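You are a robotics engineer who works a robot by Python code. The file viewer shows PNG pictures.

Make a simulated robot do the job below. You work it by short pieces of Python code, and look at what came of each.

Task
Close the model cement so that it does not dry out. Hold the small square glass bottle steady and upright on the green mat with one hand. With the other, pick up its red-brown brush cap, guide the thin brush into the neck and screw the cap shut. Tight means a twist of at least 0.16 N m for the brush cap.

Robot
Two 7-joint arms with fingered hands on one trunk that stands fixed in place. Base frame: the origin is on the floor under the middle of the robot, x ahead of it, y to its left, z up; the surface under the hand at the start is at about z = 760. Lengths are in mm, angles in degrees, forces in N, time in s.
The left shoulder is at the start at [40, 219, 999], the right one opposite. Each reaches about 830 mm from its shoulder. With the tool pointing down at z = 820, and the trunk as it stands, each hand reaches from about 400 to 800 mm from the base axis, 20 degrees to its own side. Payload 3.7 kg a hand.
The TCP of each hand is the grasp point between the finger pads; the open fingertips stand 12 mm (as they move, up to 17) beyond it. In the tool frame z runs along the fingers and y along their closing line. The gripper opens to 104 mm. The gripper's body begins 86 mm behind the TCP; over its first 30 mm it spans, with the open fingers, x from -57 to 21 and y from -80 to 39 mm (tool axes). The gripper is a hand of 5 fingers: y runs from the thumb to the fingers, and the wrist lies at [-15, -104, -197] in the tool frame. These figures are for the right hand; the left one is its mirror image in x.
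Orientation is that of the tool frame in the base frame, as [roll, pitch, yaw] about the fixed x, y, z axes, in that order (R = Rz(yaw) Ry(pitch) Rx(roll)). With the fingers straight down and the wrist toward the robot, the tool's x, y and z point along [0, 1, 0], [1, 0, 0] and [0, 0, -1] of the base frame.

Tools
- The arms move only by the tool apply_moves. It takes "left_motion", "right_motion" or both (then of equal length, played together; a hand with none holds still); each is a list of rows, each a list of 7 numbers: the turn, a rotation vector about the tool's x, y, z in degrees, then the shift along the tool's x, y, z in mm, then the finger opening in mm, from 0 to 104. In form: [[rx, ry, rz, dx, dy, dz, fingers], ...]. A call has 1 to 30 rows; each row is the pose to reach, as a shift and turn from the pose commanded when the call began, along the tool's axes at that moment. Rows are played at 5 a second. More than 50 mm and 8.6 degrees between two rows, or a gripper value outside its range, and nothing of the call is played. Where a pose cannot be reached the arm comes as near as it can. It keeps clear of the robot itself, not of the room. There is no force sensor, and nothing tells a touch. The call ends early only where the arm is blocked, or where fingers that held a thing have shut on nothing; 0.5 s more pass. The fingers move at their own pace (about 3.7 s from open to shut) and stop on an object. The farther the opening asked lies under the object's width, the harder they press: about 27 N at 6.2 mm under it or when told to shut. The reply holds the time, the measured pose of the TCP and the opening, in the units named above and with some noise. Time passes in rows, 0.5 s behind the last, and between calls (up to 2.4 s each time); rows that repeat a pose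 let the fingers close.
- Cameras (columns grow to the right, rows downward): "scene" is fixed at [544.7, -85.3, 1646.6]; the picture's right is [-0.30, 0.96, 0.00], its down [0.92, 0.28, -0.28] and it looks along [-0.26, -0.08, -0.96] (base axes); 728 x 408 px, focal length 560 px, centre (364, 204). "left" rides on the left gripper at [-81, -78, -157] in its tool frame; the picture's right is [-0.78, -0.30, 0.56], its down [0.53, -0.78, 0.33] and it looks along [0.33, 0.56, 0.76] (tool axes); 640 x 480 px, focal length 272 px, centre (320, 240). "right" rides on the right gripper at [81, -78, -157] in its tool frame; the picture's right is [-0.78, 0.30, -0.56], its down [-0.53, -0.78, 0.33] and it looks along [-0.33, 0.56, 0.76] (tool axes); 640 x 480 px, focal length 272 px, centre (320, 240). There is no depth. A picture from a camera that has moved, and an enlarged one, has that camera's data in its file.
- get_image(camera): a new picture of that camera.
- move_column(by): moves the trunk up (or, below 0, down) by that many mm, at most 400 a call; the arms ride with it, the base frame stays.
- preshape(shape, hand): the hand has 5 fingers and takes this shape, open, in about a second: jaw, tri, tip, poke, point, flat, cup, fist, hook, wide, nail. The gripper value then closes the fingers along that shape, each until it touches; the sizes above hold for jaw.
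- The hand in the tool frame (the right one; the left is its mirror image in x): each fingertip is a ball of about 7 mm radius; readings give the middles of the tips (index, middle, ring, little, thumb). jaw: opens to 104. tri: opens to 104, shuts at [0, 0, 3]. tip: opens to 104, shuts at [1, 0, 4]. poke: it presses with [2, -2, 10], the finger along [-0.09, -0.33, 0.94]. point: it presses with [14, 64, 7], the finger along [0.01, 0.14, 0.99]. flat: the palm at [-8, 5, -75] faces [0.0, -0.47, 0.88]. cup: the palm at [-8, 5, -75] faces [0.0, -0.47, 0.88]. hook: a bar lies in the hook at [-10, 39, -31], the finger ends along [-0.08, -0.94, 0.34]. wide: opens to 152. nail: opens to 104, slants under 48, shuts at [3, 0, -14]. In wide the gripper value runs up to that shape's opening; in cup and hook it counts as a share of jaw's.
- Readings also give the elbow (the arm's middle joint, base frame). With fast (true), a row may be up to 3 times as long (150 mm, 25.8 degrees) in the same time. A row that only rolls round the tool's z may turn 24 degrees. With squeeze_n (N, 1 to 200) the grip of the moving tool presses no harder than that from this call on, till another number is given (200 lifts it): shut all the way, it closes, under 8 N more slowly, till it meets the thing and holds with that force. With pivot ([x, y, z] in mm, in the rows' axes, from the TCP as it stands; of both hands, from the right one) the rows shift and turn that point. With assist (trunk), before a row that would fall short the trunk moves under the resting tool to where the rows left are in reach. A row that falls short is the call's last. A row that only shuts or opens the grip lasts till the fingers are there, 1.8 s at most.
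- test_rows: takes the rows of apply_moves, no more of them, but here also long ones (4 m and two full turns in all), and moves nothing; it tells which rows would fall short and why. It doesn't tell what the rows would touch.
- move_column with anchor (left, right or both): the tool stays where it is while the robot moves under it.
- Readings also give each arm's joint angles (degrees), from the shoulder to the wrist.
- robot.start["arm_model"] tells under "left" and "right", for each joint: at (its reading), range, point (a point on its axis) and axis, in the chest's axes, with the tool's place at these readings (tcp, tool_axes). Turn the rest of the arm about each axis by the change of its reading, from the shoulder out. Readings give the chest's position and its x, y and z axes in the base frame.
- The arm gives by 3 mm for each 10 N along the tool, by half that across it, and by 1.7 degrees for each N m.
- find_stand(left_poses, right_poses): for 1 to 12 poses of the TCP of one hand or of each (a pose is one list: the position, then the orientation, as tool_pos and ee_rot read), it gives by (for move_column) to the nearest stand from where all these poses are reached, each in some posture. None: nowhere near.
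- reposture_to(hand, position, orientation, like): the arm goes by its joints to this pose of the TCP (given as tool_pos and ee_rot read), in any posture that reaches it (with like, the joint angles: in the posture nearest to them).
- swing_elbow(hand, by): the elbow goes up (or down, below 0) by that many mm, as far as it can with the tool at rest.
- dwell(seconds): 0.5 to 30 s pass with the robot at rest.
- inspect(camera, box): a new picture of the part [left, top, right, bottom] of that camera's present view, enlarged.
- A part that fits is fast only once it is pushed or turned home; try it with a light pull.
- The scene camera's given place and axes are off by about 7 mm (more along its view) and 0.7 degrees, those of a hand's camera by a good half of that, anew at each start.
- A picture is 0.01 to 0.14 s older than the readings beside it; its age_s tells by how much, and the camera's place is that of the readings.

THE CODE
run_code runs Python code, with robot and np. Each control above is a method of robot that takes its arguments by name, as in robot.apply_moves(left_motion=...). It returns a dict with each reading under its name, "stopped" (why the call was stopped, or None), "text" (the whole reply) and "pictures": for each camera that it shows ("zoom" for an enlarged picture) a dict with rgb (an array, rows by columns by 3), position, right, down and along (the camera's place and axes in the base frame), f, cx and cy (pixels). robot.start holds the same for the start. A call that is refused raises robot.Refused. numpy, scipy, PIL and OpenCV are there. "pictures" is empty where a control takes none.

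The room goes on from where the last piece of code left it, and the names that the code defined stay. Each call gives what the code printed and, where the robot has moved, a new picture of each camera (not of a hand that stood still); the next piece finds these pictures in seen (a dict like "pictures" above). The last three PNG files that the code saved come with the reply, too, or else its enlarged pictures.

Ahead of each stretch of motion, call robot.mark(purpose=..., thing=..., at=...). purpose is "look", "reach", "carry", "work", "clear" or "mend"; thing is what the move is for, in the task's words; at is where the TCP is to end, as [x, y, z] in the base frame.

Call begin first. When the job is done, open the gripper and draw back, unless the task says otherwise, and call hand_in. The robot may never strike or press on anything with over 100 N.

Request:
begin()

```text
The code runs in /workdir/runs/start0.
time: 0.0
left_tool_pos: [484.2, 84.5, 1055.1]
left_ee_rot: [-179.9, -0.1, 90.0]
left_finger_gap: 103.8
left_shape: jaw
left_fingertips: [[-6.1, 58.5, 2.9], [11.4, 58.2, 4.4], [28.3, 59.4, 0.7], [43.6, 57.1, -19.0], [-0.2, -58.8, 1.6]]
left_joint angles: [113.0, 27.8, -71.0, 95.5, 78.6, -103.2, 64.4]
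left_elbow: [301.0, 350.9, 1117.2]
right_tool_pos: [347.1, -352.0, 1078.8]
right_ee_rot: [-179.9, 0.0, 89.9]
right_finger_gap: 103.5
right_shape: jaw
right_fingertips: [[5.4, 58.5, 3.5], [-10.2, 59.4, 3.5], [-28.5, 59.1, -0.4], [-43.3, 57.1, -19.0], [0.6, -58.6, 2.0]]
right_joint angles: [107.4, 71.9, -46.5, 112.2, 93.9, -115.2, 38.9]
right_elbow: [142.6, -516.9, 1045.3]
trunk travel left (down, up): [-236.0, 236.0]
chest position: [1.2, -1.7, 997.8]
chest axes: [[1.0, -0.0002, -0.0009], [0.0002, 1.0, 0.0012], [0.0009, -0.0012, 1.0]]
at 0 s; pictures: scene, right, left
```

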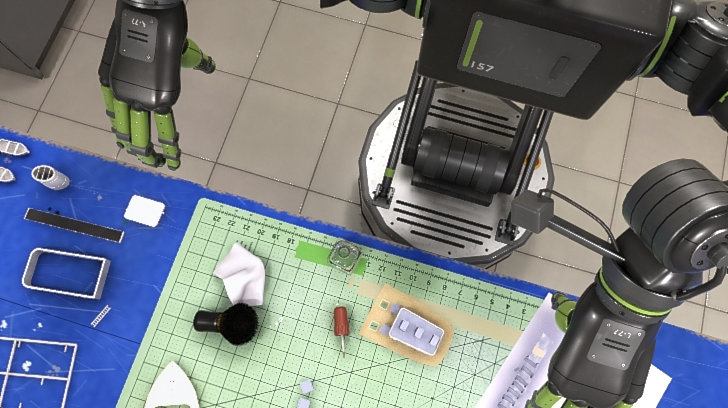

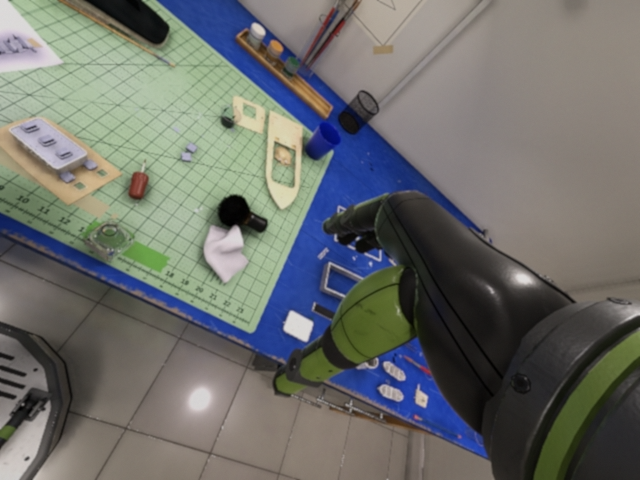

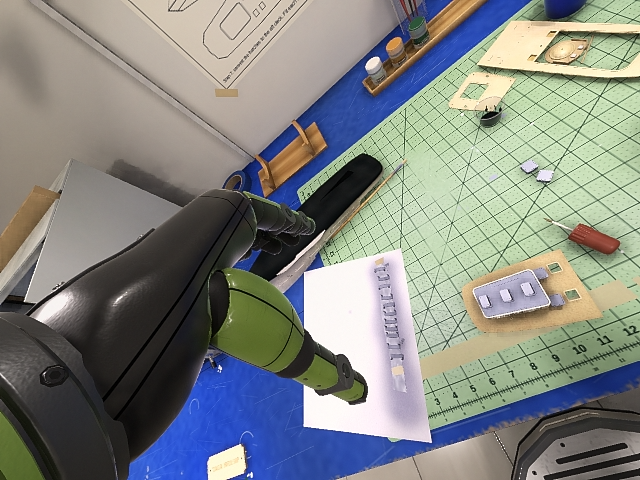

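```python
import json
print(robot.start.keys())
print(json.dumps(robot.start['arm_model'],default=str))
for k,p in robot.start['pictures'].items():
    print(k,{a:(b if a!='rgb' else b.shape) for a,b in p.items()})
z1=robot.inspect(camera='scene',box=[300,225,400,365])
z2=robot.inspect(camera='right',box=[70,150,190,270])
z3=robot.inspect(camera='left',box=[530,190,640,290])
print(z1['text'])
```

```text
dict_keys(['stopped', 'text', 'time', 'left_tool_pos', 'left_ee_rot', 'left_finger_gap', 'left_shape', 'left_fingertips', 'left_joint angles', 'left_elbow', 'right_tool_pos', 'right_ee_rot', 'right_finger_gap', 'right_shape', 'right_fingertips', 'right_joint angles', 'right_elbow', 'trunk travel left (down, up)', 'chest position', 'chest axes', 'pictures', 'arm_model'])
{"left": {"at": [112.99, 27.84, -71.0, 95.53, 78.59, -103.23, 64.38], "range": [[-66.0, 170.0], [-23.0, 147.0], [-147.0, 147.0], [2.0, 144.0], [-164.0, 164.0], [-115.0, 115.0], [-172.0, 172.0]], "point": [[39.1, 151.9, 0.4], [39.1, 220.4, 0.4], [116.5, 264.9, 33.2], [302.8, 351.9, 119.4], [338.2, 277.5, 168.3], [377.8, 102.9, 255.5], [410.9, 102.9, 211.6]], "axis": [[0.0, -1.0, 0.0012], [-0.3915, 0.0011, 0.9202], [-0.8137, -0.4674, -0.3456], [0.5101, -0.289, -0.8101], [-0.1991, 0.8766, -0.438], [-0.7193, -0.4343, -0.5422], [-0.6023, 0.0011, 0.7982]], "slides": [false, false, false, false, false, false, false], "tcp": [482.4, 87.6, 58.3], "tool_axes": [[-0.001, 1.0, -0.0021], [1.0, 0.001, 0.0006], [0.0006, -0.0021, -1.0]]}, "right": {"at": [107.41, 71.87, -46.53, 112.23, 93.86, -115.2, 38.89], "range": [[-66.0, 170.0], [-23.0, 147.0], [-147.0, 147.0], [2.0, 144.0], [-164.0, 164.0], [-115.0, 115.0], [-172.0, 172.0]], "point": [[39.1, -149.4, 0.8], [39.1, -217.9, 0.9], [67.3, -308.3, 9.9], [142.3, -514.8, 48.1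], [179.8, -477.3, 127.9], [240.7, -363.9, 279.8], [273.8, -364.0, 235.9]], "axis": [[0.0, -1.0, 0.0012], [0.3001, -0.0012, -0.9539], [0.2968, -0.9503, 0.0945], [-0.8415, -0.2134, 0.4964], [0.3057, 0.5695, 0.763], [0.5012, -0.7776, 0.3796], [0.6024, -0.0014, -0.7982]], "slides": [false, false, false, false, false, false, false], "tcp": [345.3, -349.3, 82.6], "tool_axes": [[-0.0001, 1.0, -0.0019], [1.0, 0.0001, 0.0007], [0.0007, -0.0019, -1.0]]}}
scene {'position': array([ 544.7,  -85.3, 1646.6]), 'right': array([-0.2957,  0.9553,  0.    ]), 'down': array([ 0.9179,  0.2841, -0.2769]), 'along': array([-0.2645, -0.0819, -0.9609]), 'f': 560.5, 'cx': 364.0, 'cy': 204.0, 'age_s': 0.044, 'rgb': (408, 728, 3)}
right {'position': array([ 270.3, -272.3, 1236.5]), 'right': array([ 0.2984, -0.7766,  0.5549]), 'down': array([-0.7771, -0.5353, -0.3312]), 'along': array([ 0.5543, -0.3323, -0.7632]), 'f': 271.8, 'cx': 320.0, 'cy': 240.0, 'age_s': 0.026, 'rgb': (480, 640, 3)}
left {'position': array([ 405.9,    3.1, 1213.7]), 'right': array([-0.2971, -0.7761, -0.5562]), 'down': array([-0.7766,  0.5353, -0.3322]), 'along': array([ 0.5556,  0.3333, -0.7618]), 'f': 271.8, 'cx': 320.0, 'cy': 240.0, 'age_s': 0.032, 'rgb': (480, 640, 3)}
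2.91 times; it has an f, cx and cy of its own
at 0 s; pictures: 002_zoom.png, 003_zoom.png, 004_zoom.png
```

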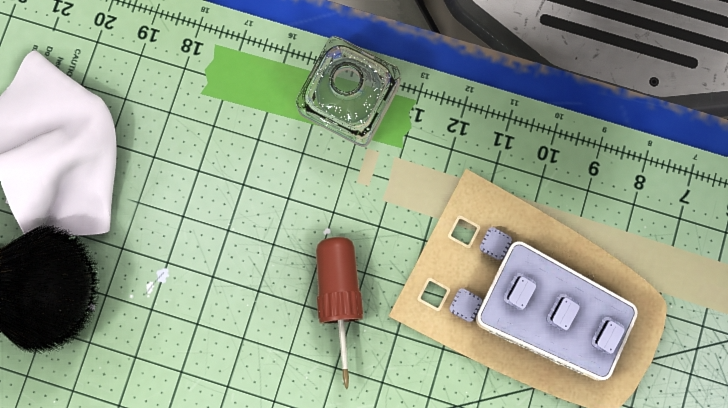

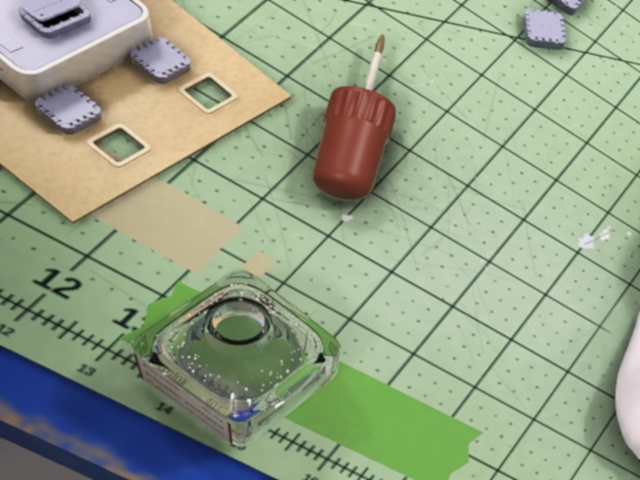

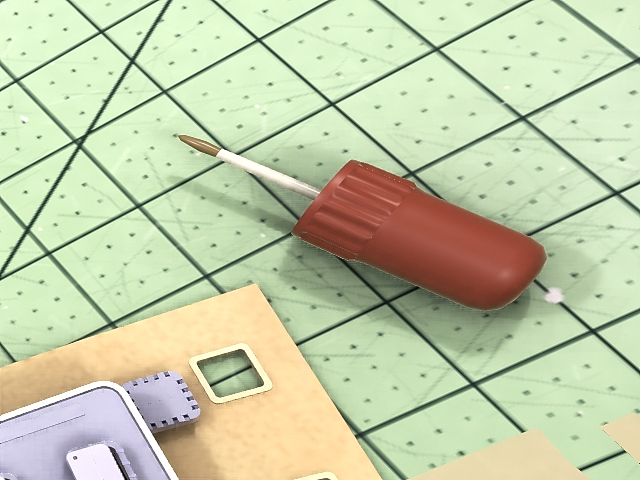

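```python
from PIL import Image, ImageDraw
from scipy.spatial.transform import Rotation as Rot
def ray(p,u,v):
    d=np.array(p['along'])+np.array(p['right'])*(u-p['cx'])/p['f']+np.array(p['down'])*(v-p['cy'])/p['f']
    return np.array(p['position']),d/np.linalg.norm(d)
def onz(p,u,v,z):
    o,d=ray(p,u,v); return o+d*(z-o[2])/d[2]
def tri(*rs):
    A=np.zeros((3,3));b=np.zeros(3)
    for o,d in rs:
        M=np.eye(3)-np.outer(d,d);A+=M;b+=M@o
    x=np.linalg.solve(A,b)
    return x,[round(float(np.linalg.norm(np.cross(x-o,d))),1) for o,d in rs]
def proj(p,x):
    r=np.array(x)-p['position'];z=r@p['along']
    return np.array([p['cx']+p['f']*(r@p['right'])/z,p['cy']+p['f']*(r@p['down'])/z])
np.set_printoptions(precision=2,suppress=True)
Z1,Z2,Z3=[z['pictures']['zoom'] for z in (z1,z2,z3)]
for Z in (Z1,Z2,Z3): print(Z['f'],Z['cx'],Z['cy'],Z['position'])
for name,a,b,c in [('tip',(346,389),(382,35),(179,137)),('whitespot',(327,232),(347,217),(554,295)),('sandcorner',(390,315),(290,96),(256,284)),('sq',(434,294),(208,93),(230,374))]:
    print(name,tri(ray(Z1,*a),ray(Z2,*b),ray(Z3,*c)),tri(ray(Z2,*b),ray(Z3,*c)),onz(Z1,*a,762),onz(Z2,*b,762),onz(Z3,*c,762))
print('neck',tri(ray(Z1,347,78),ray(Z2,238,320)))
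zb=robot.inspect(camera='scene',box=[315,230,375,282])
zc=robot.inspect(camera='scene',box=[310,298,375,364])
zr=robot.inspect(camera='right',box=[80,212,140,268])
```

```text
1633.4 404.8 -61.2 [ 544.7  -85.3 1646.6]
1087.4 1080.0 360.0 [ 270.3 -272.3 1236.5]
1304.8 -896.0 240.0 [ 405.9    3.1 1213.7]
tip (array([ 543.22, -122.1 ,  771.18]), [4.8, 1.8, 3.8]) (array([ 541.76, -124.67,  773.54]), [1.4, 1.4]) [ 543.96 -117.7   762.  ] [ 546.99 -120.62  762.  ] [ 546.7  -128.71  762.  ]
whitespot (array([ 468.59, -157.14,  762.52]), [5.1, 1.9, 3.5]) (array([ 467.35, -159.71,  764.81]), [0.7, 0.7]) [ 469.73 -152.18  762.  ] [ 467.85 -158.81  762.  ] [ 468.35 -161.07  762.  ]
sandcorner (array([ 500.88, -112.29,  762.45]), [5.3, 2.0, 3.7]) (array([ 500.04, -115.19,  764.22]), [0.9, 0.9]) [ 501.18 -106.99  762.  ] [ 500.21 -114.18  762.  ] [ 501.35 -116.2   762.  ]
sq (array([483.58, -92.93, 762.39]), [5.0, 1.8, 3.5]) (array([482.68, -95.75, 764.51]), [0.5, 0.5]) [483.9  -87.94 762.  ] [483.29 -94.64 762.  ] [483.59 -96.55 762.  ]
neck (array([ 396.48, -165.36,  808.04]), [2.6, 2.6])
at 0 s; pictures: 005_zoom.png, 006_zoom.png, 007_zoom.png
```

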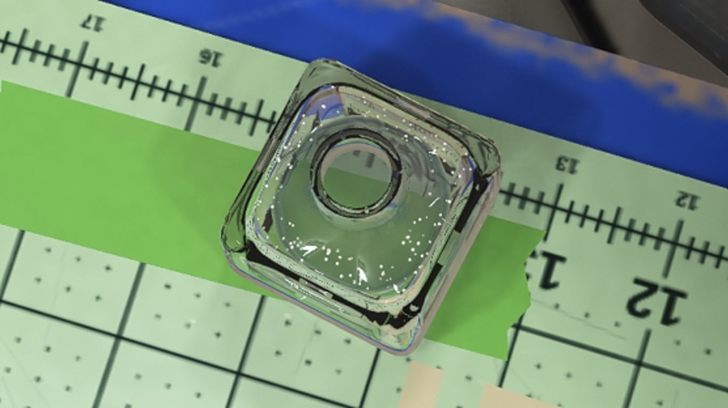

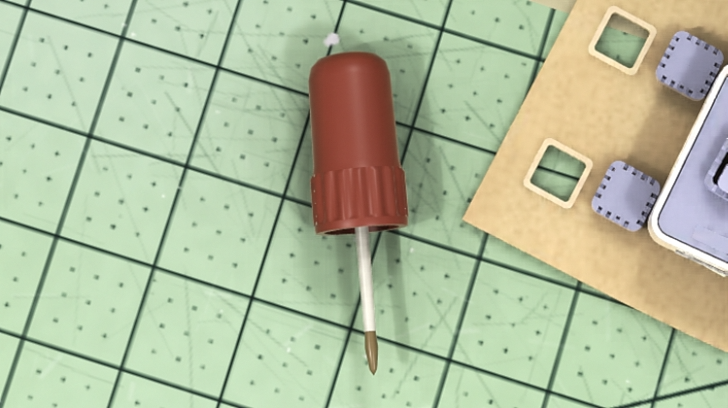

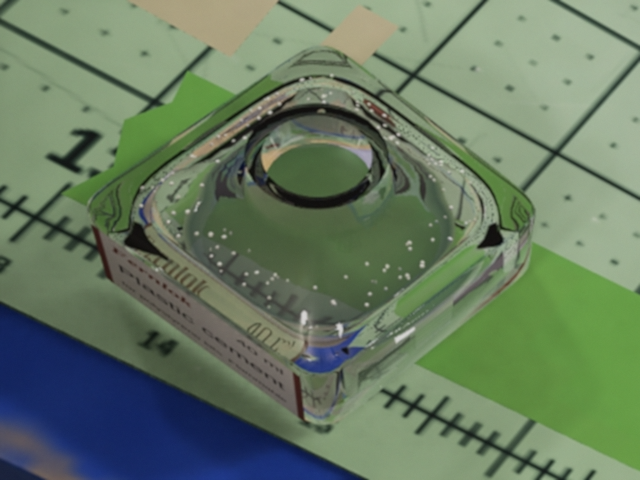

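```python
import cv2
ZB,ZC,ZR=[z['pictures']['zoom'] for z in (zb,zc,zr)]
def projN(p,X):
    r=np.asarray(X,float)-p['position'];z=r@p['along']
    return np.stack([p['cx']+p['f']*(r@p['right'])/z,p['cy']+p['f']*(r@p['down'])/z],-1),z
def rectify(p,z=763,x0=330,x1=730,y0=-420,y1=80,s=2):
    xs=x1-np.arange(int((x1-x0)*s))/s; ys=y1-np.arange(int((y1-y0)*s))/s
    X=np.stack(list(np.meshgrid(xs,ys,indexing='ij'))+[np.full((len(xs),len(ys)),z)],-1)
    uv,d=projN(p,X); uv[d<1]=-10
    return cv2.remap(p['rgb'],(uv[...,0]-.5).astype('f4'),(uv[...,1]-.5).astype('f4'),cv2.INTER_CUBIC)
def zoom(cam,box): return robot.inspect(camera=cam,box=[int(b) for b in box])['pictures']['zoom']
S0=[zoom('scene',b) for b in ([130,200,370,335],[250,235,490,370],[120,273,360,408],[280,273,520,408])]
R0=[zoom('right',b) for b in ([0,100,200,250],[130,190,330,340],[100,40,300,190])]
L0=[zoom('left',b) for b in ([400,100,640,280],[400,240,640,420])]
for n,p in (('s',S0[1]),('r',R0[0]),('l',L0[0])):
    Image.fromarray(rectify(p)).save(f'rect_{n}.png')
```

```text
at 0 s; pictures: rect_s.png, rect_r.png, rect_l.png
```

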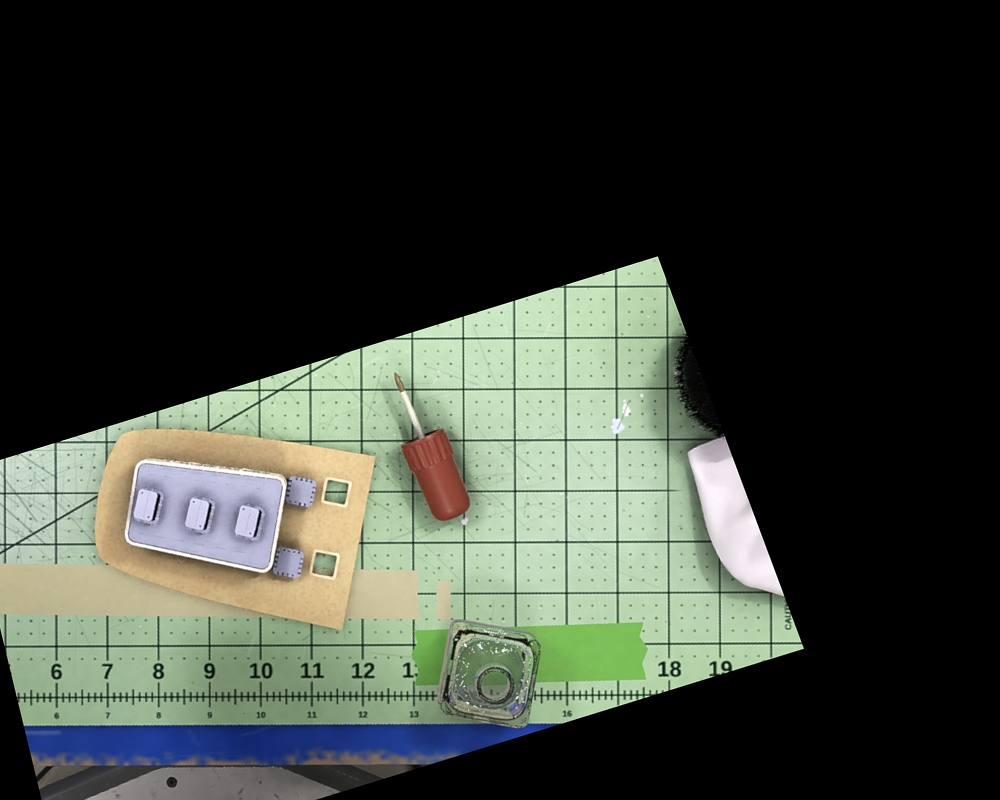

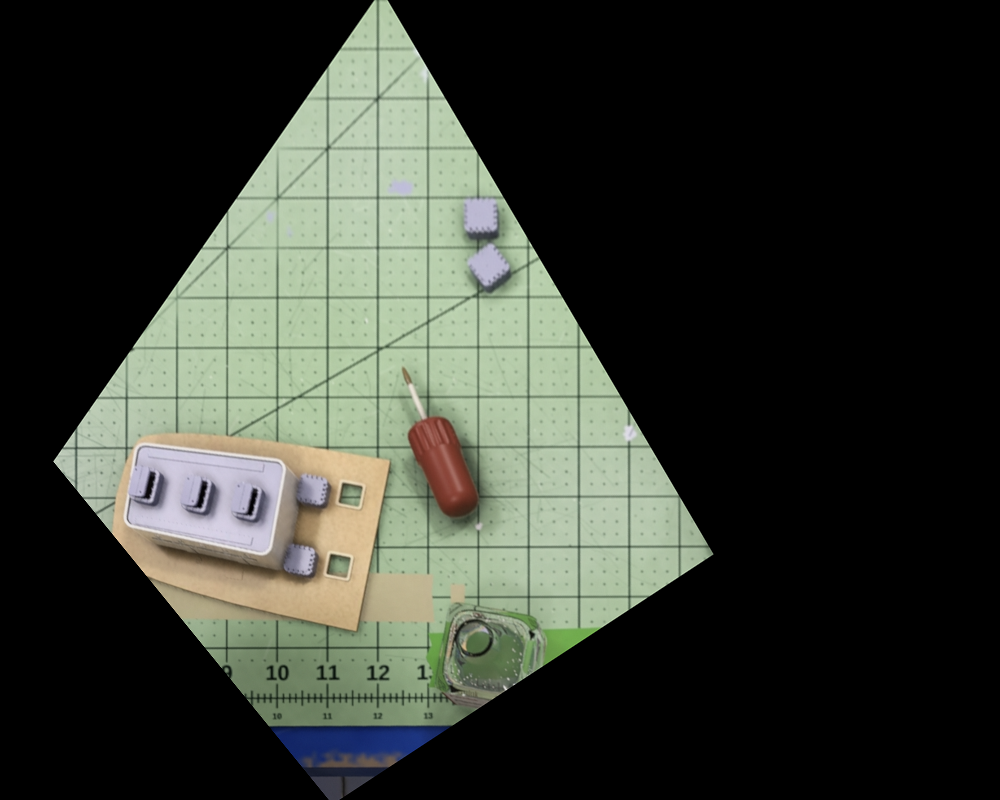

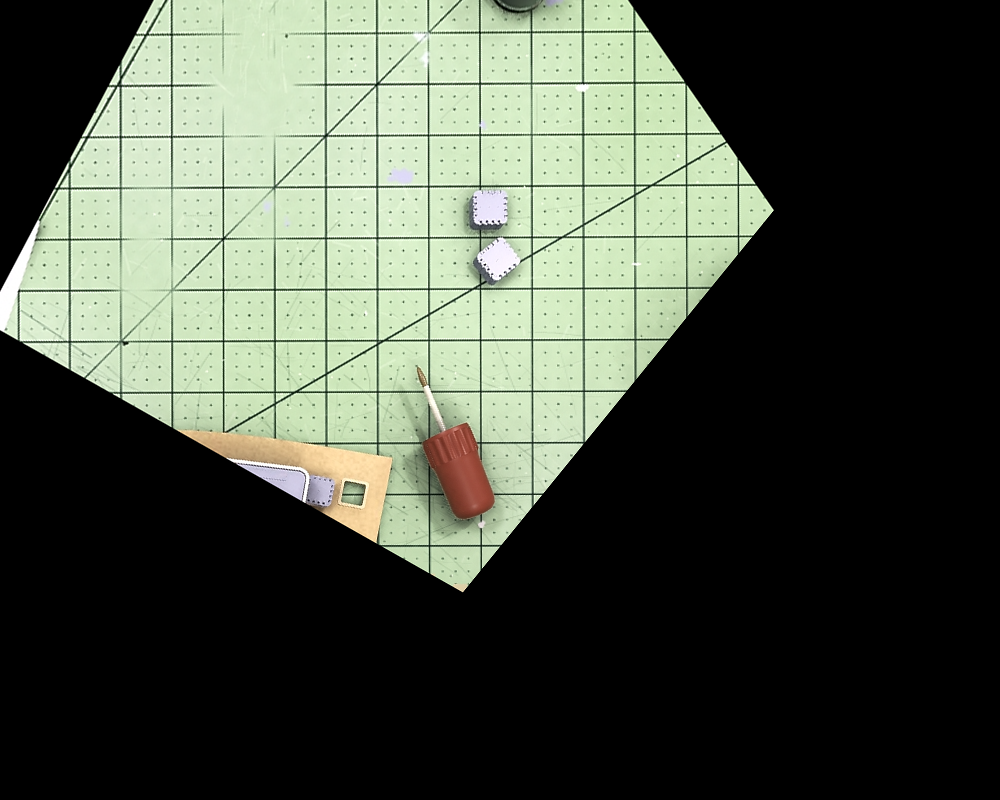

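```python
from scipy.optimize import least_squares
G=dict(x=482.5,y=-159.5,z=763.,th=0.,sx=25.4,sy=25.4)
def gridpt(ij,G):
    ij=np.asarray(ij,float);c,s=np.cos(G['th']),np.sin(G['th'])
    a=ij[...,0]*G['sx'];b=ij[...,1]*G['sy']
    return np.stack([G['x']+c*a-s*b,G['y']+s*a+c*b,np.full(a.shape,G['z'])],-1)
def detect(p,G,win=10,thr=0.8):
    s=4;h=7*s
    t=np.arange(-h,h+1)/s
    g=np.exp(-t**2/(2*0.55**2)); T=(1-np.maximum(g[:,None],g[None,:])).astype('f4')
    gray=cv2.cvtColor(p['rgb'],cv2.COLOR_RGB2GRAY).astype('f4');H,W=gray.shape
    out=[]
    n=h+int(win*s);tt=np.arange(-n,n+1)/s
    D=np.stack(list(np.meshgrid(tt,tt,indexing='ij'))+[np.zeros((len(tt),len(tt)))],-1)
    for i in range(-3,12):
        for j in range(-9,14):
            c=gridpt([i,j],G);uv,d=projN(p,c)
            if d<20 or not(8<uv[0]<W-8 and 8<uv[1]<H-8): continue
            uv,d=projN(p,c+D)
            im=cv2.remap(gray,(uv[...,0]-.5).astype('f4'),(uv[...,1]-.5).astype('f4'),cv2.INTER_LINEAR)
            r=cv2.matchTemplate(im,T,cv2.TM_CCOEFF_NORMED)
            a,b=np.unravel_index(r.argmax(),r.shape)
            if r[a,b]<thr or min(a,b)<1 or max(a,b)>r.shape[0]-2: continue
            da=.5*(r[a-1,b]-r[a+1,b])/(r[a-1,b]-2*r[a,b]+r[a+1,b]);db=.5*(r[a,b-1]-r[a,b+1])/(r[a,b-1]-2*r[a,b]+r[a,b+1])
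            X=c+np.array([(a+da)/s-win,(b+db)/s-win,0])
            out.append([i,j,*projN(p,X)[0]])
    return np.array(out).reshape(-1,4)
CAL={k:np.zeros(6) for k in ('scene','left','right')}
def corr(p,e):
    B=np.stack([p['right'],p['down'],p['along']],1)
    u,_,vt=np.linalg.svd(B);B=u@vt
    B2=B@Rot.from_rotvec(np.radians(e[3:])).as_matrix()
    q=dict(p);q['position']=p['position']+B@e[:3];q['right'],q['down'],q['along']=B2.T
    return q
VIEWS=[]  # (cam,[(pic,det)])
def addview(cam,pics,win=10):
    v=[(p,detect(corr(p,CAL[cam]),G,win)) for p in pics]
    print(cam,[len(d) for p,d in v])
    v=[(p,d) for p,d in v if len(d)]
    if v: VIEWS.append((cam,v))
addview('scene',S0);addview('right',R0);addview('left',L0)
def BA():
    global G,VE
    cams=['scene','left','right'];n=len(VIEWS)
    def unpack(x):
        return dict(x=x[0],y=x[1],z=x[2],th=np.radians(x[3]),sx=x[4],sy=x[5]),{c:x[6+6*i:12+6*i] for i,c in enumerate(cams)},x[24:].reshape(n,6)
    def res(x,show=False):
        g,cal,ve=unpack(x);r=[[(g['z']-762.5)/3,x[3]/1.,(g['sx']-25.4)/.15,(g['sy']-25.4)/.15]]
        r.append(cal['scene']/np.array([4,4,7,.45,.45,.45]))
        for c in cams[1:]: r.append(cal[c]/np.array([2.3,2.3,3,.27,.27,.27]))
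        for k,(c,v) in enumerate(VIEWS):
            r.append(ve[k]/(np.array([.3,.3,.3,.08,.08,.08]) if c!='scene' else 1e-3))
            for p,d in v:
                q=corr(corr(p,cal[c]),ve[k]);uv,z=projN(q,gridpt(d[:,:2],g))
                e=(uv-d[:,2:])*z[:,None]/p['f']
                if show: print(c,len(d),'rms mm %.2f'%np.sqrt((e**2).mean()),end='; ')
                e=e.ravel()/.2
                r.append(np.sign(e)*np.sqrt(np.log1p(e**2)))
        return np.concatenate(r)
    x0=np.r_[G['x'],G['y'],G['z'],np.degrees(G['th']),G['sx'],G['sy'],np.concatenate([CAL[c] for c in cams]),np.zeros(6*n)]
    s=least_squares(res,x0,x_scale='jac');res(s.x,True)
    G,cal,VE=unpack(s.x);CAL.update(cal)
    sd=np.sqrt(np.diag(np.linalg.inv(s.jac.T@s.jac)))
    print('\n',{k:round(float(v),3) for k,v in G.items()},sd[:6]);print(CAL);print(VE)
CAL['scene']=np.array([-6.,-3,0,0,0,0])
BA()
```

```text
scene [31, 40, 49, 48]
right [49, 37, 72]
left [78, 28]
scene 31 rms mm 0.03; scene 40 rms mm 0.03; scene 49 rms mm 0.03; scene 48 rms mm 0.03; right 49 rms mm 0.04; right 37 rms mm 0.04; right 72 rms mm 0.04; left 78 rms mm 0.02; left 28 rms mm 0.02; 
 {'x': 486.113, 'y': -154.948, 'z': 763.232, 'th': 0.004, 'sx': 25.427, 'sy': 25.429} [1.7  1.59 1.98 0.17 0.08 0.08]
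{'scene': array([-4.61, -0.71,  3.03, -0.12,  0.06,  0.01]), 'left': array([ 1.39, -0.31,  4.01, -0.06, -0.43,  0.05]), 'right': array([-0.67, -0.83, -5.31,  0.4 ,  0.28,  0.1 ])}
[[-0.   -0.    0.   -0.    0.    0.  ]
 [-0.01 -0.01 -0.05  0.04  0.02  0.01]
 [ 0.02 -0.01  0.04 -0.01 -0.04  0.  ]]
at 0 s; pictures: none, as the robot has not moved
```

```python
def C0(p,cam): return corr(corr(p,CAL[cam]),VE[['scene','right','left'].index(cam)])
s1,sb,sc=[C0(p,'scene') for p in (Z1,ZB,ZC)];r2,rb=C0(Z2,'right'),C0(ZR,'right');l3=C0(Z3,'left')
print('tip',tri(ray(sc,373.5,375),ray(r2,382,35),ray(l3,178,136.5)))
print('ferrule',tri(ray(sc,370,331),ray(r2,378,53),ray(l3,219,153)))
print('neck',tri(ray(sb,356.5,172.5),ray(rb,316,155)))
zm=G['z']
for uv in [(320,58),(500,148),(410,357),(221,262)]: print(onz(sb,*uv,zm),onz(sb,*uv,zm+30))
for uv in [(303,422),(298,374),(108,278),(95,228)]: print(onz(rb,*uv,zm+3),onz(rb,*uv,zm+25))
# cap silhouette fit
def capmask(p):
    a=p['rgb'].astype(int);m=((a[...,0]-a[...,1])>28)&(a[...,0]>1.55*a[...,1])
    n,lab,st,_=cv2.connectedComponentsWithStats(m.astype('u1'));k=1+st[1:,4].argmax()
    return (lab==k).astype('u1')
def frame(d):
    d=d/np.linalg.norm(d);a=np.cross(d,[0,0,1.]) if abs(d[2])<.9 else np.cross(d,[0,1.,0]);a/=np.linalg.norm(a);return a,np.cross(d,a),d
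def cappts(base,d,r1,r1b,h1,r2_,L,rf,n=48):
    a,b,d=frame(d);t=np.linspace(0,2*np.pi,n,endpoint=False);ring=np.cos(t)[:,None]*a+np.sin(t)[:,None]*b
    prof=[(r1,0),(r1b,h1)]+[(r2_-rf+rf*np.cos(u),L-rf+rf*np.sin(u)) for u in np.linspace(0,np.pi/2,7)]
    return np.concatenate([base-d*h+r*ring for r,h in prof])
ang=np.linspace(0,2*np.pi,72,endpoint=False);DIRS=np.stack([np.cos(ang),np.sin(ang)])
def supp(p):
    v,u=np.nonzero(capmask(p));return (np.stack([u+.5,v+.5],1)@DIRS).max(0)+.5
views=[sc,r2,l3];sp=[supp(p) for p in views];tips=[(373.5,375),(382,35),(178,136.5)]
def dirv(az,el): az,el=np.radians([az,el]);return np.array([np.cos(az)*np.cos(el),np.sin(az)*np.cos(el),np.sin(el)])
def rs(x):
    d=dirv(x[3],x[4]);P=cappts(x[:3],d,x[5],x[6],15,x[7],x[8],x[9])
    return np.concatenate([(projN(p,P)[0]@DIRS).max(0)-s for p,s in zip(views,sp)]+[3*(proj(p,x[:3]+d*x[10])-t) for p,t in zip(views,tips)]+[[x[6]-x[5]+.3]])
f=least_squares(rs,[510,-135,775,21,0,11.5,11.3,10,44,5,36],loss='soft_l1');print(f.x,np.sqrt((f.fun**2).mean()))
CAPFIT=f.x
```

```text
tip (array([ 545.41, -120.07,  774.44]), [0.2, 0.3, 0.1])
ferrule (array([ 536.02, -124.04,  775.48]), [0.1, 0.1, 0.1])
neck (array([ 398.52, -165.7 ,  815.63]), [0.1, 0.1])
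[ 368.85 -184.93  763.23] [ 374.84 -181.71  793.23]
[ 375.86 -144.17  763.23] [ 381.61 -142.33  793.23]
[ 421.99 -148.81  763.23] [ 426.17 -146.81  793.23]
[ 414.9  -191.12  763.23] [ 419.32 -187.68  793.23]
[ 373.56 -179.77  766.23] [ 368.65 -183.93  788.23]
[ 380.04 -174.37  766.23] [ 374.83 -178.79  788.23]
[ 380.2  -144.27  766.23] [ 374.98 -150.08  788.23]
[ 386.29 -137.8   766.23] [ 380.79 -143.92  788.23]
[ 513.29 -133.51  774.73   22.47   -0.69   10.77   11.44    9.75   41.87
    6.34   34.89] 0.8880536497416759
at 0 s; pictures: none, as the robot has not moved
```

```python
AM=robot.start['arm_model']
CH=np.array(robot.start['chest position']);CA=np.array(robot.start['chest axes']).T
def rv(a,deg): a=np.array(a,float);return Rot.from_rotvec(a/np.linalg.norm(a)*np.radians(deg)).as_matrix()
def Rz(d): return rv([0,0,1],d)
_K={h:[] for h in AM}
for h in AM:
    for a,p in zip(AM[h]['axis'],AM[h]['point']):
        a=np.array(a)/np.linalg.norm(a);K=np.array([[0,-a[2],a[1]],[a[2],0,-a[0]],[-a[1],a[0],0]]);_K[h].append((a,np.array(p),K,K@K))
def fk(h,q,dz=0):
    m=AM[h];R=CA.copy();t=CH+[0,0,dz];pts=[];axs=[]
    for (a,p,K,K2),d in zip(_K[h],np.radians(np.array(q)-m['at'])):
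        pts.append(R@p+t);axs.append(R@a)
        Ri=np.eye(3)+np.sin(d)*K+(1-np.cos(d))*K2
        t=t+R@(p-Ri@p);R=R@Ri
    return R@np.array(m['tcp'])+t,R@np.array(m['tool_axes']).T,np.array(pts),np.array(axs)
def ik(h,P,R,q0,dz=0,it=80,center=0.3):
    rg=np.array(AM[h]['range']);q=np.array(q0,float);mid=rg.mean(1);hw=(rg[:,1]-rg[:,0])/2
    for k in range(it):
        p,r,pts,axs=fk(h,q,dz)
        e=np.r_[P-p,200*Rot.from_matrix(R@r.T).as_rotvec()]
        J=np.vstack([np.cross(axs,p-pts).T,200*axs.T])
        u=(q-mid)/hw;W=np.diag(1/(1+30*u**12))
        Jp=W@J.T@np.linalg.inv(J@W@J.T+25*np.eye(6))
        dq=Jp@e+(np.eye(7)-np.linalg.pinv(J)@J)@(-center*u**5)*(k<it-8)
        dq=np.degrees(dq);dq*=min(1,15/max(abs(dq).max(),1e-9))
        q=np.clip(q+dq,rg[:,0],rg[:,1])
    p,r,pts,axs=fk(h,q,dz);e=np.r_[P-p,200*Rot.from_matrix(R@r.T).as_rotvec()]
    return q,np.linalg.norm(e),np.minimum(q-rg[:,0],rg[:,1]-q).min(),pts
RD=np.array([[0,1,0],[1,0,0],[0,0,-1.]]).T
def ori(h,yaw,tilt):
    # yaw: azimuth of tool y; tilt: lean from the vertical about tool y, + = little-finger side down
    return Rz(yaw)@RD@rv([0,1,0],tilt if h=='right' else -tilt)
NECK=np.array([398.5,-165.7,815.6]);dc=dirv(22.5,0);CB=CAPFIT[:3].copy();CG=CB-dc*26
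Q0={h:np.array(robot.start[h+'_joint angles']) for h in AM}
def show(h,P,yaw,tilt,dz=0,q0=None):
    R=ori(h,yaw,tilt);q,e,m,pts=ik(h,np.array(P,float),R,Q0[h] if q0 is None else q0,dz)
    print(h,'yaw',yaw,'tilt',tilt,'dz',dz,'q',q.round(0),'err %.1f marg %.0f'%(e,m),'elb',pts[3].round(0),'wr',pts[5].round(0));return q
print(ori('left',-10,45),ori('right',-10,45))
for dz in (0,120):
    print('HOLD')
    for h,yaws in (('left',(-10,-100)),('right',(-10,80))):
        for y in yaws: show(h,[398,-166,785],y,50,dz)
    print('PICK')
    for h,y in (('left',-67.5),('right',112.5),('right',-67.5)):
        for t in (0,-25,-45): show(h,CG,y,t,dz)
    print('SCREW')
    for h,yaws in (('left',range(30,-181,-30)),('right',range(-60,181,30))):
        q=None
        for y in yaws: q=show(h,[398,-166,835],y,0,dz,q)
```

```text
[[ 0.12  0.98 -0.12]
 [ 0.7  -0.17 -0.7 ]
 [-0.71  0.   -0.71]] [[ 0.12  0.98  0.12]
 [ 0.7  -0.17  0.7 ]
 [ 0.71  0.   -0.71]]
HOLD
left yaw -10 tilt 50 dz 0 q [ 44.  13. -63. 114.  26. -62.  89.] err 0.0 marg 30 elb [265. 272. 780.] wr [323.  10. 900.]
left yaw -100 tilt 50 dz 0 q [  78.  -23.  -74.   10.  124. -102.  -44.] err 21.1 marg 0 elb [320.  77. 946.] wr [573. -65. 903.]
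right yaw -10 tilt 50 dz 0 q [ -5.  45.   1. 137.  54. -59.  63.] err 0.0 marg 7 elb [  41. -444.  773.] wr [ 267. -306.  900.]
right yaw 80 tilt 50 dz 0 q [ 63.  41. -63.  73. 128. -98. -29.] err 0.0 marg 17 elb [ 269. -414.  894.] wr [ 538. -297.  900.]
PICK
left yaw -67.5 tilt 0 dz 0 q [ 77.   5. -77.  79.  72. -62.   4.] err 0.0 marg 28 elb [351. 227. 932.] wr [463. -41. 972.]
left yaw -67.5 tilt -25 dz 0 q [ 78.   3. -84.  92.  44. -68.  17.] err 0.0 marg 26 elb [352. 217. 935.] wr [385. -74. 960.]
left yaw -67.5 tilt -45 dz 0 q [ 73.  -0. -87.  97.  20. -78.  16.] err 0.0 marg 23 elb [343. 196. 905.] wr [330. -96. 925.]
right yaw 112.5 tilt 0 dz 0 q [ 76.  37. -71.  77. 112. -87. -74.] err 0.0 marg 28 elb [ 299. -394.  939.] wr [ 543. -234.  972.]
right yaw 112.5 tilt -25 dz 0 q [ 58.  47. -52.  98.  99. -73. -80.] err 0.0 marg 42 elb [ 240. -441.  887.] wr [ 465. -267.  960.]
right yaw 112.5 tilt -45 dz 0 q [ 35.  47. -30. 110.  89. -63. -92.] err 0.0 marg 34 elb [ 182. -445.  826.] wr [ 410. -289.  925.]
right yaw -67.5 tilt 0 dz 0 q [ 105.   20. -115.   98.   80.  -99.  143.] err 0.0 marg 16 elb [ 336. -311. 1071.] wr [435. -53. 972.]
right yaw -67.5 tilt -25 dz 0 q [ 104.    7. -121.   73.   96. -107.  117.] err 0.0 marg 8 elb [ 350. -240. 1066.] wr [514. -20. 960.]
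right yaw -67.5 tilt -45 dz 0 q [  99.   -8. -136.   46.  106. -115.   92.] err 0.6 marg 0 elb [ 351. -162. 1033.] wr [568.   2. 925.]
SCREW
left yaw 30 tilt 0 dz 0 q [ 112.  -22. -103.   78.   85.  -97.  127.] err 0.0 marg 1 elb [ 307.   80. 1101.] wr [ 300. -205. 1032.]
left yaw 0 tilt 0 dz 0 q [108. -12. -98.  93.  71. -87. 107.] err 0.0 marg 11 elb [ 333.  134. 1090.] wr [ 293. -151. 1032.]
left yaw -30 tilt 0 dz 0 q [ 99.  -2. -92. 100.  63. -76.  77.] err 0.0 marg 21 elb [ 353.  190. 1049.] wr [ 315. -101. 1032.]
left yaw -60 tilt 0 dz 0 q [ 90.   5. -84.  98.  70. -65.  37.] err 0.0 marg 28 elb [ 358.  224. 1002.] wr [ 359.  -68. 1032.]
left yaw -90 tilt 0 dz 0 q [ 85.   4. -77.  88.  89. -65.  -8.] err 0.0 marg 27 elb [357. 220. 973.] wr [ 413.  -62. 1032.]
left yaw -120 tilt 0 dz 0 q [ 84.  -3. -74.  71. 106. -78. -48.] err 0.0 marg 20 elb [355. 182. 970.] wr [ 463.  -83. 1032.]
left yaw -150 tilt 0 dz 0 q [ 88. -15. -77.  48. 117. -96. -83.] err 0.0 marg 8 elb [342. 120. 992.] wr [ 496. -127. 1032.]
left yaw -180 tilt 0 dz 0 q [  94.  -23.  -89.   23.  124. -114. -120.] err 66.3 marg 0 elb [ 324.   76. 1019.] wr [ 542. -119. 1036.]
right yaw -60 tilt 0 dz 0 q [ 122.   28. -117.  123.   89.  -97.  148.] err 0.0 marg 18 elb [ 290. -351. 1144.] wr [ 333.  -83. 1032.]
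right yaw -30 tilt 0 dz 0 q [ 114.   41. -108.  134.   70.  -96.  121.] err 0.0 marg 10 elb [ 274. -412. 1095.] wr [ 300. -127. 1032.]
right yaw 0 tilt 0 dz 0 q [ 99.  55. -92. 138.  61. -86.  84.] err 0.0 marg 6 elb [ 235. -469. 1029.] wr [ 294. -181. 1032.]
right yaw 30 tilt 0 dz 0 q [ 84.  64. -76. 134.  70. -70.  42.] err 0.0 marg 10 elb [ 197. -496.  988.] wr [ 315. -231. 1032.]
right yaw 60 tilt 0 dz 0 q [ 76.  64. -66. 124.  92. -65.  -2.] err 0.0 marg 20 elb [ 192. -497.  969.] wr [ 359. -264. 1032.]
right yaw 90 tilt 0 dz 0 q [ 74.  58. -63. 111. 110. -76. -39.] err 0.0 marg 33 elb [ 220. -478.  956.] wr [ 413. -270. 1032.]
right yaw 120 tilt 0 dz 0 q [ 82.  50. -72.  99. 121. -89. -68.] err 0.0 marg 26 elb [ 258. -450.  973.] wr [ 463. -249. 1032.]
right yaw 150 tilt 0 dz 0 q [  92.   41.  -86.   91.  128. -100.  -95.] err 0.0 marg 15 elb [ 291. -414. 1006.] wr [ 496. -205. 1032.]
right yaw 180 tilt 0 dz 0 q [ 100.   33.  -98.   88.  129. -109. -122.] err 0.0 marg 6 elb [ 314. -375. 1043.] wr [ 502. -151. 1032.]
HOLD
left yaw -10 tilt 50 dz 120 q [ 29.  13. -62. 103.  19. -46.  78.] err 0.0 marg 36 elb [199. 271. 848.] wr [323.  10. 900.]
left yaw -100 tilt 50 dz 120 q [ 68. -23. -83.   2. 125. -95. -56.] err 50.4 marg 0 elb [ 305.   76. 1015.] wr [559. -29. 913.]
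right yaw -10 tilt 50 dz 120 q [-15.  27.   2. 123.  52. -51.  35.] err 0.0 marg 21 elb [ -14. -362.  840.] wr [ 267. -306.  900.]
right yaw 80 tilt 50 dz 120 q [ 54.  34. -63.  60. 119. -96. -44.] err 0.0 marg 19 elb [ 265. -383.  965.] wr [ 538. -297.  900.]
PICK
left yaw -67.5 tilt 0 dz 120 q [ 62.   3. -76.  72.  61. -55.  -3.] err 0.0 marg 26 elb [322. 216. 971.] wr [463. -41. 972.]
left yaw -67.5 tilt -25 dz 120 q [ 57.   2. -80.  84.  26. -62.   9.] err 0.0 marg 25 elb [309. 210. 949.] wr [385. -74. 960.]
left yaw -67.5 tilt -45 dz 120 q [ 47.  -1. -80.  87.  -2. -68.   6.] err 0.0 marg 22 elb [276. 191. 906.] wr [330. -96. 925.]
right yaw 112.5 tilt 0 dz 120 q [ 61.  33. -67.  70. 102. -82. -83.] err 0.0 marg 33 elb [ 287. -376.  992.] wr [ 543. -234.  972.]
right yaw 112.5 tilt -25 dz 120 q [ 41.  41. -46.  91.  89. -68. -92.] err 0.0 marg 47 elb [ 214. -417.  939.] wr [ 465. -267.  960.]
right yaw 112.5 tilt -45 dz 120 q [  21.   39.  -27.  100.   84.  -59. -109.] err 0.0 marg 44 elb [ 146. -413.  889.] wr [ 410. -289.  925.]
right yaw -67.5 tilt 0 dz 120 q [  80.   21. -104.   92.   57. -102.  142.] err 0.0 marg 13 elb [ 338. -314. 1062.] wr [435. -53. 972.]
right yaw -67.5 tilt -25 dz 120 q [  85.    6. -115.   64.   79. -105.  119.] err 0.0 marg 10 elb [ 356. -235. 1083.] wr [514. -20. 960.]
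right yaw -67.5 tilt -45 dz 120 q [  75.  -11. -115.   24.   74. -115.   87.] err 0.2 marg 0 elb [ 336. -142. 1031.] wr [568.   2. 925.]
SCREW
left yaw 30 tilt 0 dz 120 q [  86.  -22. -103.   76.   60. -102.  129.] err 0.0 marg 1 elb [ 326.   81. 1093.] wr [ 300. -205. 1032.]
left yaw 0 tilt 0 dz 120 q [ 82. -12. -99.  91.  46. -93. 105.] err 0.0 marg 11 elb [ 343.  136. 1071.] wr [ 293. -151. 1032.]
left yaw -30 tilt 0 dz 120 q [ 74.  -1. -91.  98.  39. -79.  73.] err 0.0 marg 22 elb [ 345.  191. 1032.] wr [ 315. -101. 1032.]
left yaw -60 tilt 0 dz 120 q [ 69.   4. -84.  96.  50. -65.  33.] err 0.0 marg 27 elb [ 338.  224. 1006.] wr [ 359.  -68. 1032.]
left yaw -90 tilt 0 dz 120 q [ 68.   4. -79.  86.  75. -61. -13.] err 0.0 marg 27 elb [ 337.  220. 1003.] wr [ 413.  -62. 1032.]
left yaw -120 tilt 0 dz 120 q [ 70.  -3. -77.  69.  96. -72. -55.] err 0.0 marg 20 elb [ 339.  182. 1015.] wr [ 463.  -83. 1032.]
left yaw -150 tilt 0 dz 120 q [ 75. -15. -80.  45. 107. -90. -91.] err 0.0 marg 8 elb [ 331.  116. 1042.] wr [ 496. -127. 1032.]
left yaw -180 tilt 0 dz 120 q [  79.  -23.  -90.   21.  111. -106. -126.] err 74.9 marg 0 elb [ 320.   76. 1066.] wr [ 541. -113. 1026.]
right yaw -60 tilt 0 dz 120 q [  94.   29. -113.  121.   66. -104.  154.] err 0.0 marg 11 elb [ 326. -359. 1133.] wr [ 333.  -83. 1032.]
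right yaw -30 tilt 0 dz 120 q [  83.   41. -103.  131.   43. -100.  121.] err 0.0 marg 13 elb [ 289. -415. 1085.] wr [ 300. -127. 1032.]
right yaw 0 tilt 0 dz 120 q [ 65.  54. -83. 135.  34. -84.  82.] err 0.0 marg 9 elb [ 224. -466. 1036.] wr [ 294. -181. 1032.]
right yaw 30 tilt 0 dz 120 q [ 55.  62. -70. 131.  47. -62.  42.] err 0.0 marg 13 elb [ 179. -491. 1030.] wr [ 315. -231. 1032.]
right yaw 60 tilt 0 dz 120 q [ 53.  63. -64. 122.  76. -55.  -6.] err 0.0 marg 22 elb [ 175. -493. 1028.] wr [ 359. -264. 1032.]
right yaw 90 tilt 0 dz 120 q [ 54.  56. -61. 109.  98. -68. -47.] err 0.0 marg 35 elb [ 201. -473. 1015.] wr [ 413. -270. 1032.]
right yaw 120 tilt 0 dz 120 q [ 65.  49. -71.  97. 110. -82. -76.] err 0.0 marg 33 elb [ 245. -446. 1030.] wr [ 463. -249. 1032.]
right yaw 150 tilt 0 dz 120 q [  76.   40.  -85.   89.  116.  -93. -102.] err 0.0 marg 22 elb [ 288. -410. 1059.] wr [ 496. -205. 1032.]
right yaw 180 tilt 0 dz 120 q [  85.   32.  -98.   86.  116. -101. -126.] err 0.0 marg 14 elb [ 318. -372. 1089.] wr [ 502. -151. 1032.]
at 0 s; pictures: none, as the robot has not moved
```

```python
robot.mark(purpose='reach',thing='red-brown brush cap',at=[489,-143,780])
r=robot.preshape(shape='tri',hand='right');print(r['text'])
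zoom('scene',[60,0,260,180]);zoom('right',[250,170,490,410])
```

```text
time: 0.9
left_tool_pos: [484.2, 84.9, 1055.2]
left_ee_rot: [-179.9, -0.2, 90.0]
left_finger_gap: 103.8
left_shape: jaw
left_fingertips: [[-6.1, 58.5, 2.9], [11.4, 58.2, 4.4], [28.3, 59.4, 0.7], [43.6, 57.1, -19.0], [-0.2, -58.8, 1.6]]
left_joint angles: [113.0, 27.8, -71.0, 95.5, 78.6, -103.3, 64.3]
left_elbow: [303.2, 349.5, 1117.1]
right_tool_pos: [346.7, -352.5, 1078.5]
right_ee_rot: [-179.9, -0.1, 89.9]
right_finger_gap: 102.0
right_shape: tri
right_fingertips: [[8.8, 57.9, 3.3], [-9.0, 59.2, 4.2], [-25.4, -7.6, -49.8], [-36.0, -9.3, -55.5], [0.6, -58.6, 2.0]]
right_joint angles: [107.4, 72.0, -46.5, 112.2, 93.9, -115.2, 38.8]
right_elbow: [142.6, -516.9, 1045.3]
trunk travel left (down, up): [-236.0, 236.0]
chest position: [1.2, -1.7, 997.8]
chest axes: [[1.0, 0.0, -0.0009], [0.0, 1.0, 0.0012], [0.0009, -0.0012, 1.0]]
at 1 s; pictures: scene, 018_zoom.png, 019_zoom.png
```

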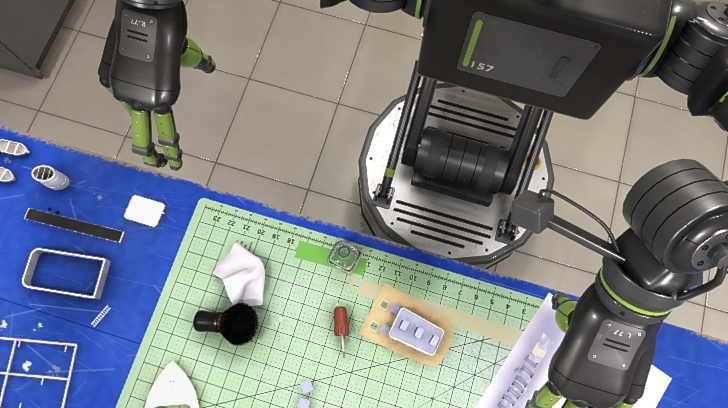

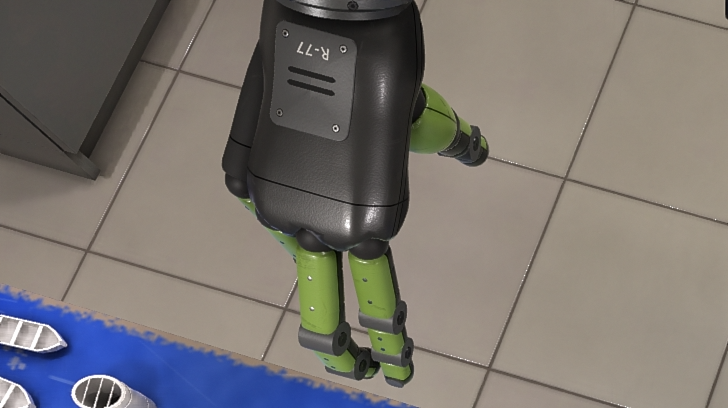

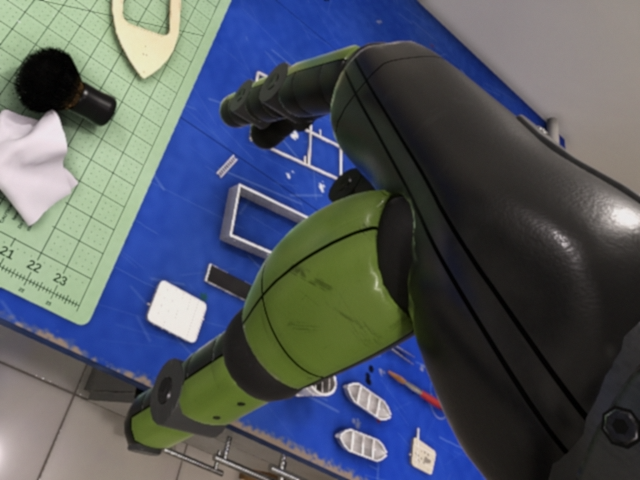

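```python
from scipy.spatial.transform import Slerp
from scipy.interpolate import CubicSpline, PchipInterpolator
def pose(r,h): return np.array(r[h+'_tool_pos']),Rot.from_euler('xyz',r[h+'_ee_rot'],degrees=True).as_matrix()
CMD={'left':[np.array([484.2,84.7,1055.1]),RD.copy(),104.],'right':[np.array([346.9,-352.2,1078.7]),RD.copy(),104.]}
ST={'left':[*CMD['left'][0],0,0,104],'right':[*CMD['right'][0],0,0,104]}
def ease(n,a=0.25):
    t=np.arange(1,n+1)/n;v=1/(1-a)
    return np.where(t<a,v*t*t/(2*a),np.where(t>1-a,1-v*(1-t)**2/(2*a),v*(t-a/2)))
def path(h,wps,n,knots=None,a=.25):
    W=np.array([ST[h]]+[list(w) for w in wps],float)
    k=np.linspace(0,1,len(W)) if knots is None else np.array([0]+list(knots)+[1])
    return PchipInterpolator(k,W)(ease(n,a))
def torows(h,S,Rs=None):
    P0,R0,_=CMD[h];rows=[]
    for i,s in enumerate(S):
        R=ori(h,s[3],s[4]) if Rs is None else Rs[i]
        rows.append([float(v) for v in (*np.degrees(Rot.from_matrix(R0.T@R).as_rotvec()),*(R0.T@(s[:3]-P0)),min(104,max(0,s[5])))])
    return rows
def steps(rows):
    a=np.array([[0]*7]+rows);Rr=Rot.from_rotvec(np.radians(a[:,:3]))
    return round(np.linalg.norm(np.diff(a[:,3:6],axis=0),axis=1).max(),1),round(np.degrees((Rr[:-1].inv()*Rr[1:]).magnitude()).max(),1)
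LOG=[]
def report(r):
    print('t',r['time'],'stopped',r['stopped'],'chest',r['chest position'])
    for h in ('left','right'):
        P,R=pose(r,h)
        print(h,P,'err',P-CMD[h][0],np.degrees(Rot.from_matrix(R@CMD[h][1].T).as_rotvec()),'gap',r[h+'_finger_gap'],'\n   tips',[r[h+'_fingertips'][i] for i in (0,1,4)],'q',r[h+'_joint angles'],'elb',r[h+'_elbow'])
def go(left=None,right=None,test=False,Rs={},**kw):
    global last
    SS={h:S for h,S in (('left',left),('right',right)) if S is not None}
    m={h+'_motion':torows(h,np.array(S,float),Rs.get(h)) for h,S in SS.items()}
    print({k:steps(v) for k,v in m.items()})
    if test: print(robot.test_rows(**m)['text']);return
    r=robot.apply_moves(**m,**kw);last=r;LOG.append(r)
    for h,S in SS.items():
        s=np.array(S[-1],float);ST[h]=list(s);CMD[h]=[s[:3],ori(h,s[3],s[4]) if h not in Rs else Rs[h][-1],s[5]]
    report(r)
    extra=[l for l in r['text'].split('\n') if not l.startswith(('time','left_','right_','trunk','chest'))]
    if extra: print(extra)
    return r
n1=dirv(-10,0);n2=dirv(80,0);Zh=np.array([0,0,1.])
for dz in (0,80):
    q=show('right',CG,112.5,-30,dz)
    for y,t,z in ((90,0,860),(70,30,890),(50,60,890),(50,60,835),(30,60,835),(10,60,835),(-10,60,835)): q=show('right',[398,-166,z],y,t,dz,q)
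Rp=ori('right',112.5,-30)
pre=CG+[0,0,1]-Rp[:,2]*50
SR=path('right',[[*pre,112.5,-30,42]],22)
SL=path('left',[[*(NECK*[1,1,0]+n2*135+Zh*885),-10,52,68]],22)
print(pre,SL[-1]);go(SL,SR,test=True)
def overlay(p,lines,name,col=(255,0,255)):
    im=Image.fromarray(p['rgb']);d=ImageDraw.Draw(im)
    for L in lines: d.line([tuple(u-.5) for u in projN(p,np.array(L))[0]],fill=col,width=1)
    im.save(name)
def circ(c,r,d=np.array([0,0,1.])):
    a,b,_=frame(d);t=np.linspace(0,2*np.pi,49);return np.array(c)+r*(np.cos(t)[:,None]*a+np.sin(t)[:,None]*b)
def rsq(c,z,w=21.7,rc=5,yaw=-10):
    P=[]
    for k in range(4):
        for u in np.linspace(0,90,6): P.append(np.array([c[0],c[1],z])+Rz(yaw+90*k)@(np.array([w-rc,w-rc,0])+rc*dirv(u,0)))
    return P+P[:1]
for p,n in ((sb,'a.png'),(rb,'b.png')): overlay(p,[rsq(NECK,zm),rsq(NECK,zm+33),circ(NECK,8.5),circ(NECK,6.7)],n)
```

```text
right yaw 112.5 tilt -30 dz 0 q [ 53.  48. -47. 102.  96. -70. -82.] err 0.0 marg 42 elb [ 226. -445.  873.] wr [ 450. -273.  953.]
right yaw 90 tilt 0 dz 0 q [ 77.  57. -62. 111. 112. -78. -37.] err 0.0 marg 33 elb [ 225. -476.  966.] wr [ 413. -270. 1057.]
right yaw 70 tilt 30 dz 0 q [ 74.  52. -57.  96. 122. -87. -14.] err 0.0 marg 28 elb [ 242. -461.  951.] wr [ 467. -302. 1053.]
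right yaw 50 tilt 60 dz 0 q [ 47.  48. -28.  93. 124. -88.   9.] err 0.0 marg 27 elb [ 212. -449.  861.] wr [ 467. -361.  976.]
right yaw 50 tilt 60 dz 0 q [ 40.  47. -29.  91. 121. -87.   2.] err 0.0 marg 28 elb [ 198. -445.  840.] wr [ 467. -361.  921.]
right yaw 30 tilt 60 dz 0 q [ 22.  49. -10. 107. 110. -74.  18.] err 0.0 marg 37 elb [ 138. -456.  810.] wr [ 397. -373.  921.]
right yaw 10 tilt 60 dz 0 q [  6.  52.   1. 123.  94. -57.  37.] err 0.0 marg 21 elb [  79. -471.  807.] wr [ 326. -360.  921.]
right yaw -10 tilt 60 dz 0 q [ -6.  54.   5. 138.  63. -47.  69.] err 0.0 marg 6 elb [  39. -476.  810.] wr [ 264. -323.  921.]
right yaw 112.5 tilt -30 dz 80 q [ 41.  44. -43.  98.  90. -67. -90.] err 0.0 marg 46 elb [ 206. -430.  908.] wr [ 450. -273.  953.]
right yaw 90 tilt 0 dz 80 q [ 63.  57. -60. 112. 103. -73. -42.] err 0.0 marg 32 elb [ 211. -477. 1003.] wr [ 413. -270. 1057.]
right yaw 70 tilt 30 dz 80 q [ 62.  53. -56.  97. 116. -83. -20.] err 0.0 marg 32 elb [ 228. -461.  993.] wr [ 467. -302. 1053.]
right yaw 50 tilt 60 dz 80 q [ 38.  46. -29.  90. 120. -86.  -1.] err 0.0 marg 29 elb [ 193. -443.  912.] wr [ 467. -361.  976.]
right yaw 50 tilt 60 dz 80 q [ 34.  44. -30.  85. 117. -85.  -9.] err 0.0 marg 30 elb [ 185. -434.  893.] wr [ 467. -361.  921.]
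right yaw 30 tilt 60 dz 80 q [ 15.  44. -11. 101. 106. -72.   6.] err 0.0 marg 43 elb [ 117. -439.  861.] wr [ 397. -373.  921.]
right yaw 10 tilt 60 dz 80 q [ -2.  44.  -1. 117.  92. -55.  23.] err 0.0 marg 27 elb [  53. -441.  851.] wr [ 326. -360.  921.]
right yaw -10 tilt 60 dz 80 q [-14.  43.   2. 130.  62. -42.  53.] err 0.0 marg 14 elb [   3. -438.  850.] wr [ 264. -323.  921.]
[ 466.17 -153.03  819.03] [421.94 -32.75 885.   -10.    52.    68.  ]
{'left_motion': (np.float64(13.1), np.float64(3.2)), 'right_motion': (np.float64(21.1), np.float64(7.1))}
every row is in reach
left fingertips at the last pose, as now bent (base frame): [[477.0, -48.0, 889.0], [480.0, -38.0, 875.0], [483.0, -25.0, 864.0], [484.0, -1.0, 864.0], [363.0, -23.0, 885.0]]
right fingertips at the last pose, as now bent (base frame): [[437.0, -101.0, 813.0], [452.0, -93.0, 821.0], [465.0, -160.0, 876.0], [472.0, -159.0, 887.0], [489.0, -206.0, 818.0]]
at 1 s; pictures: scene, a.png, b.png
```

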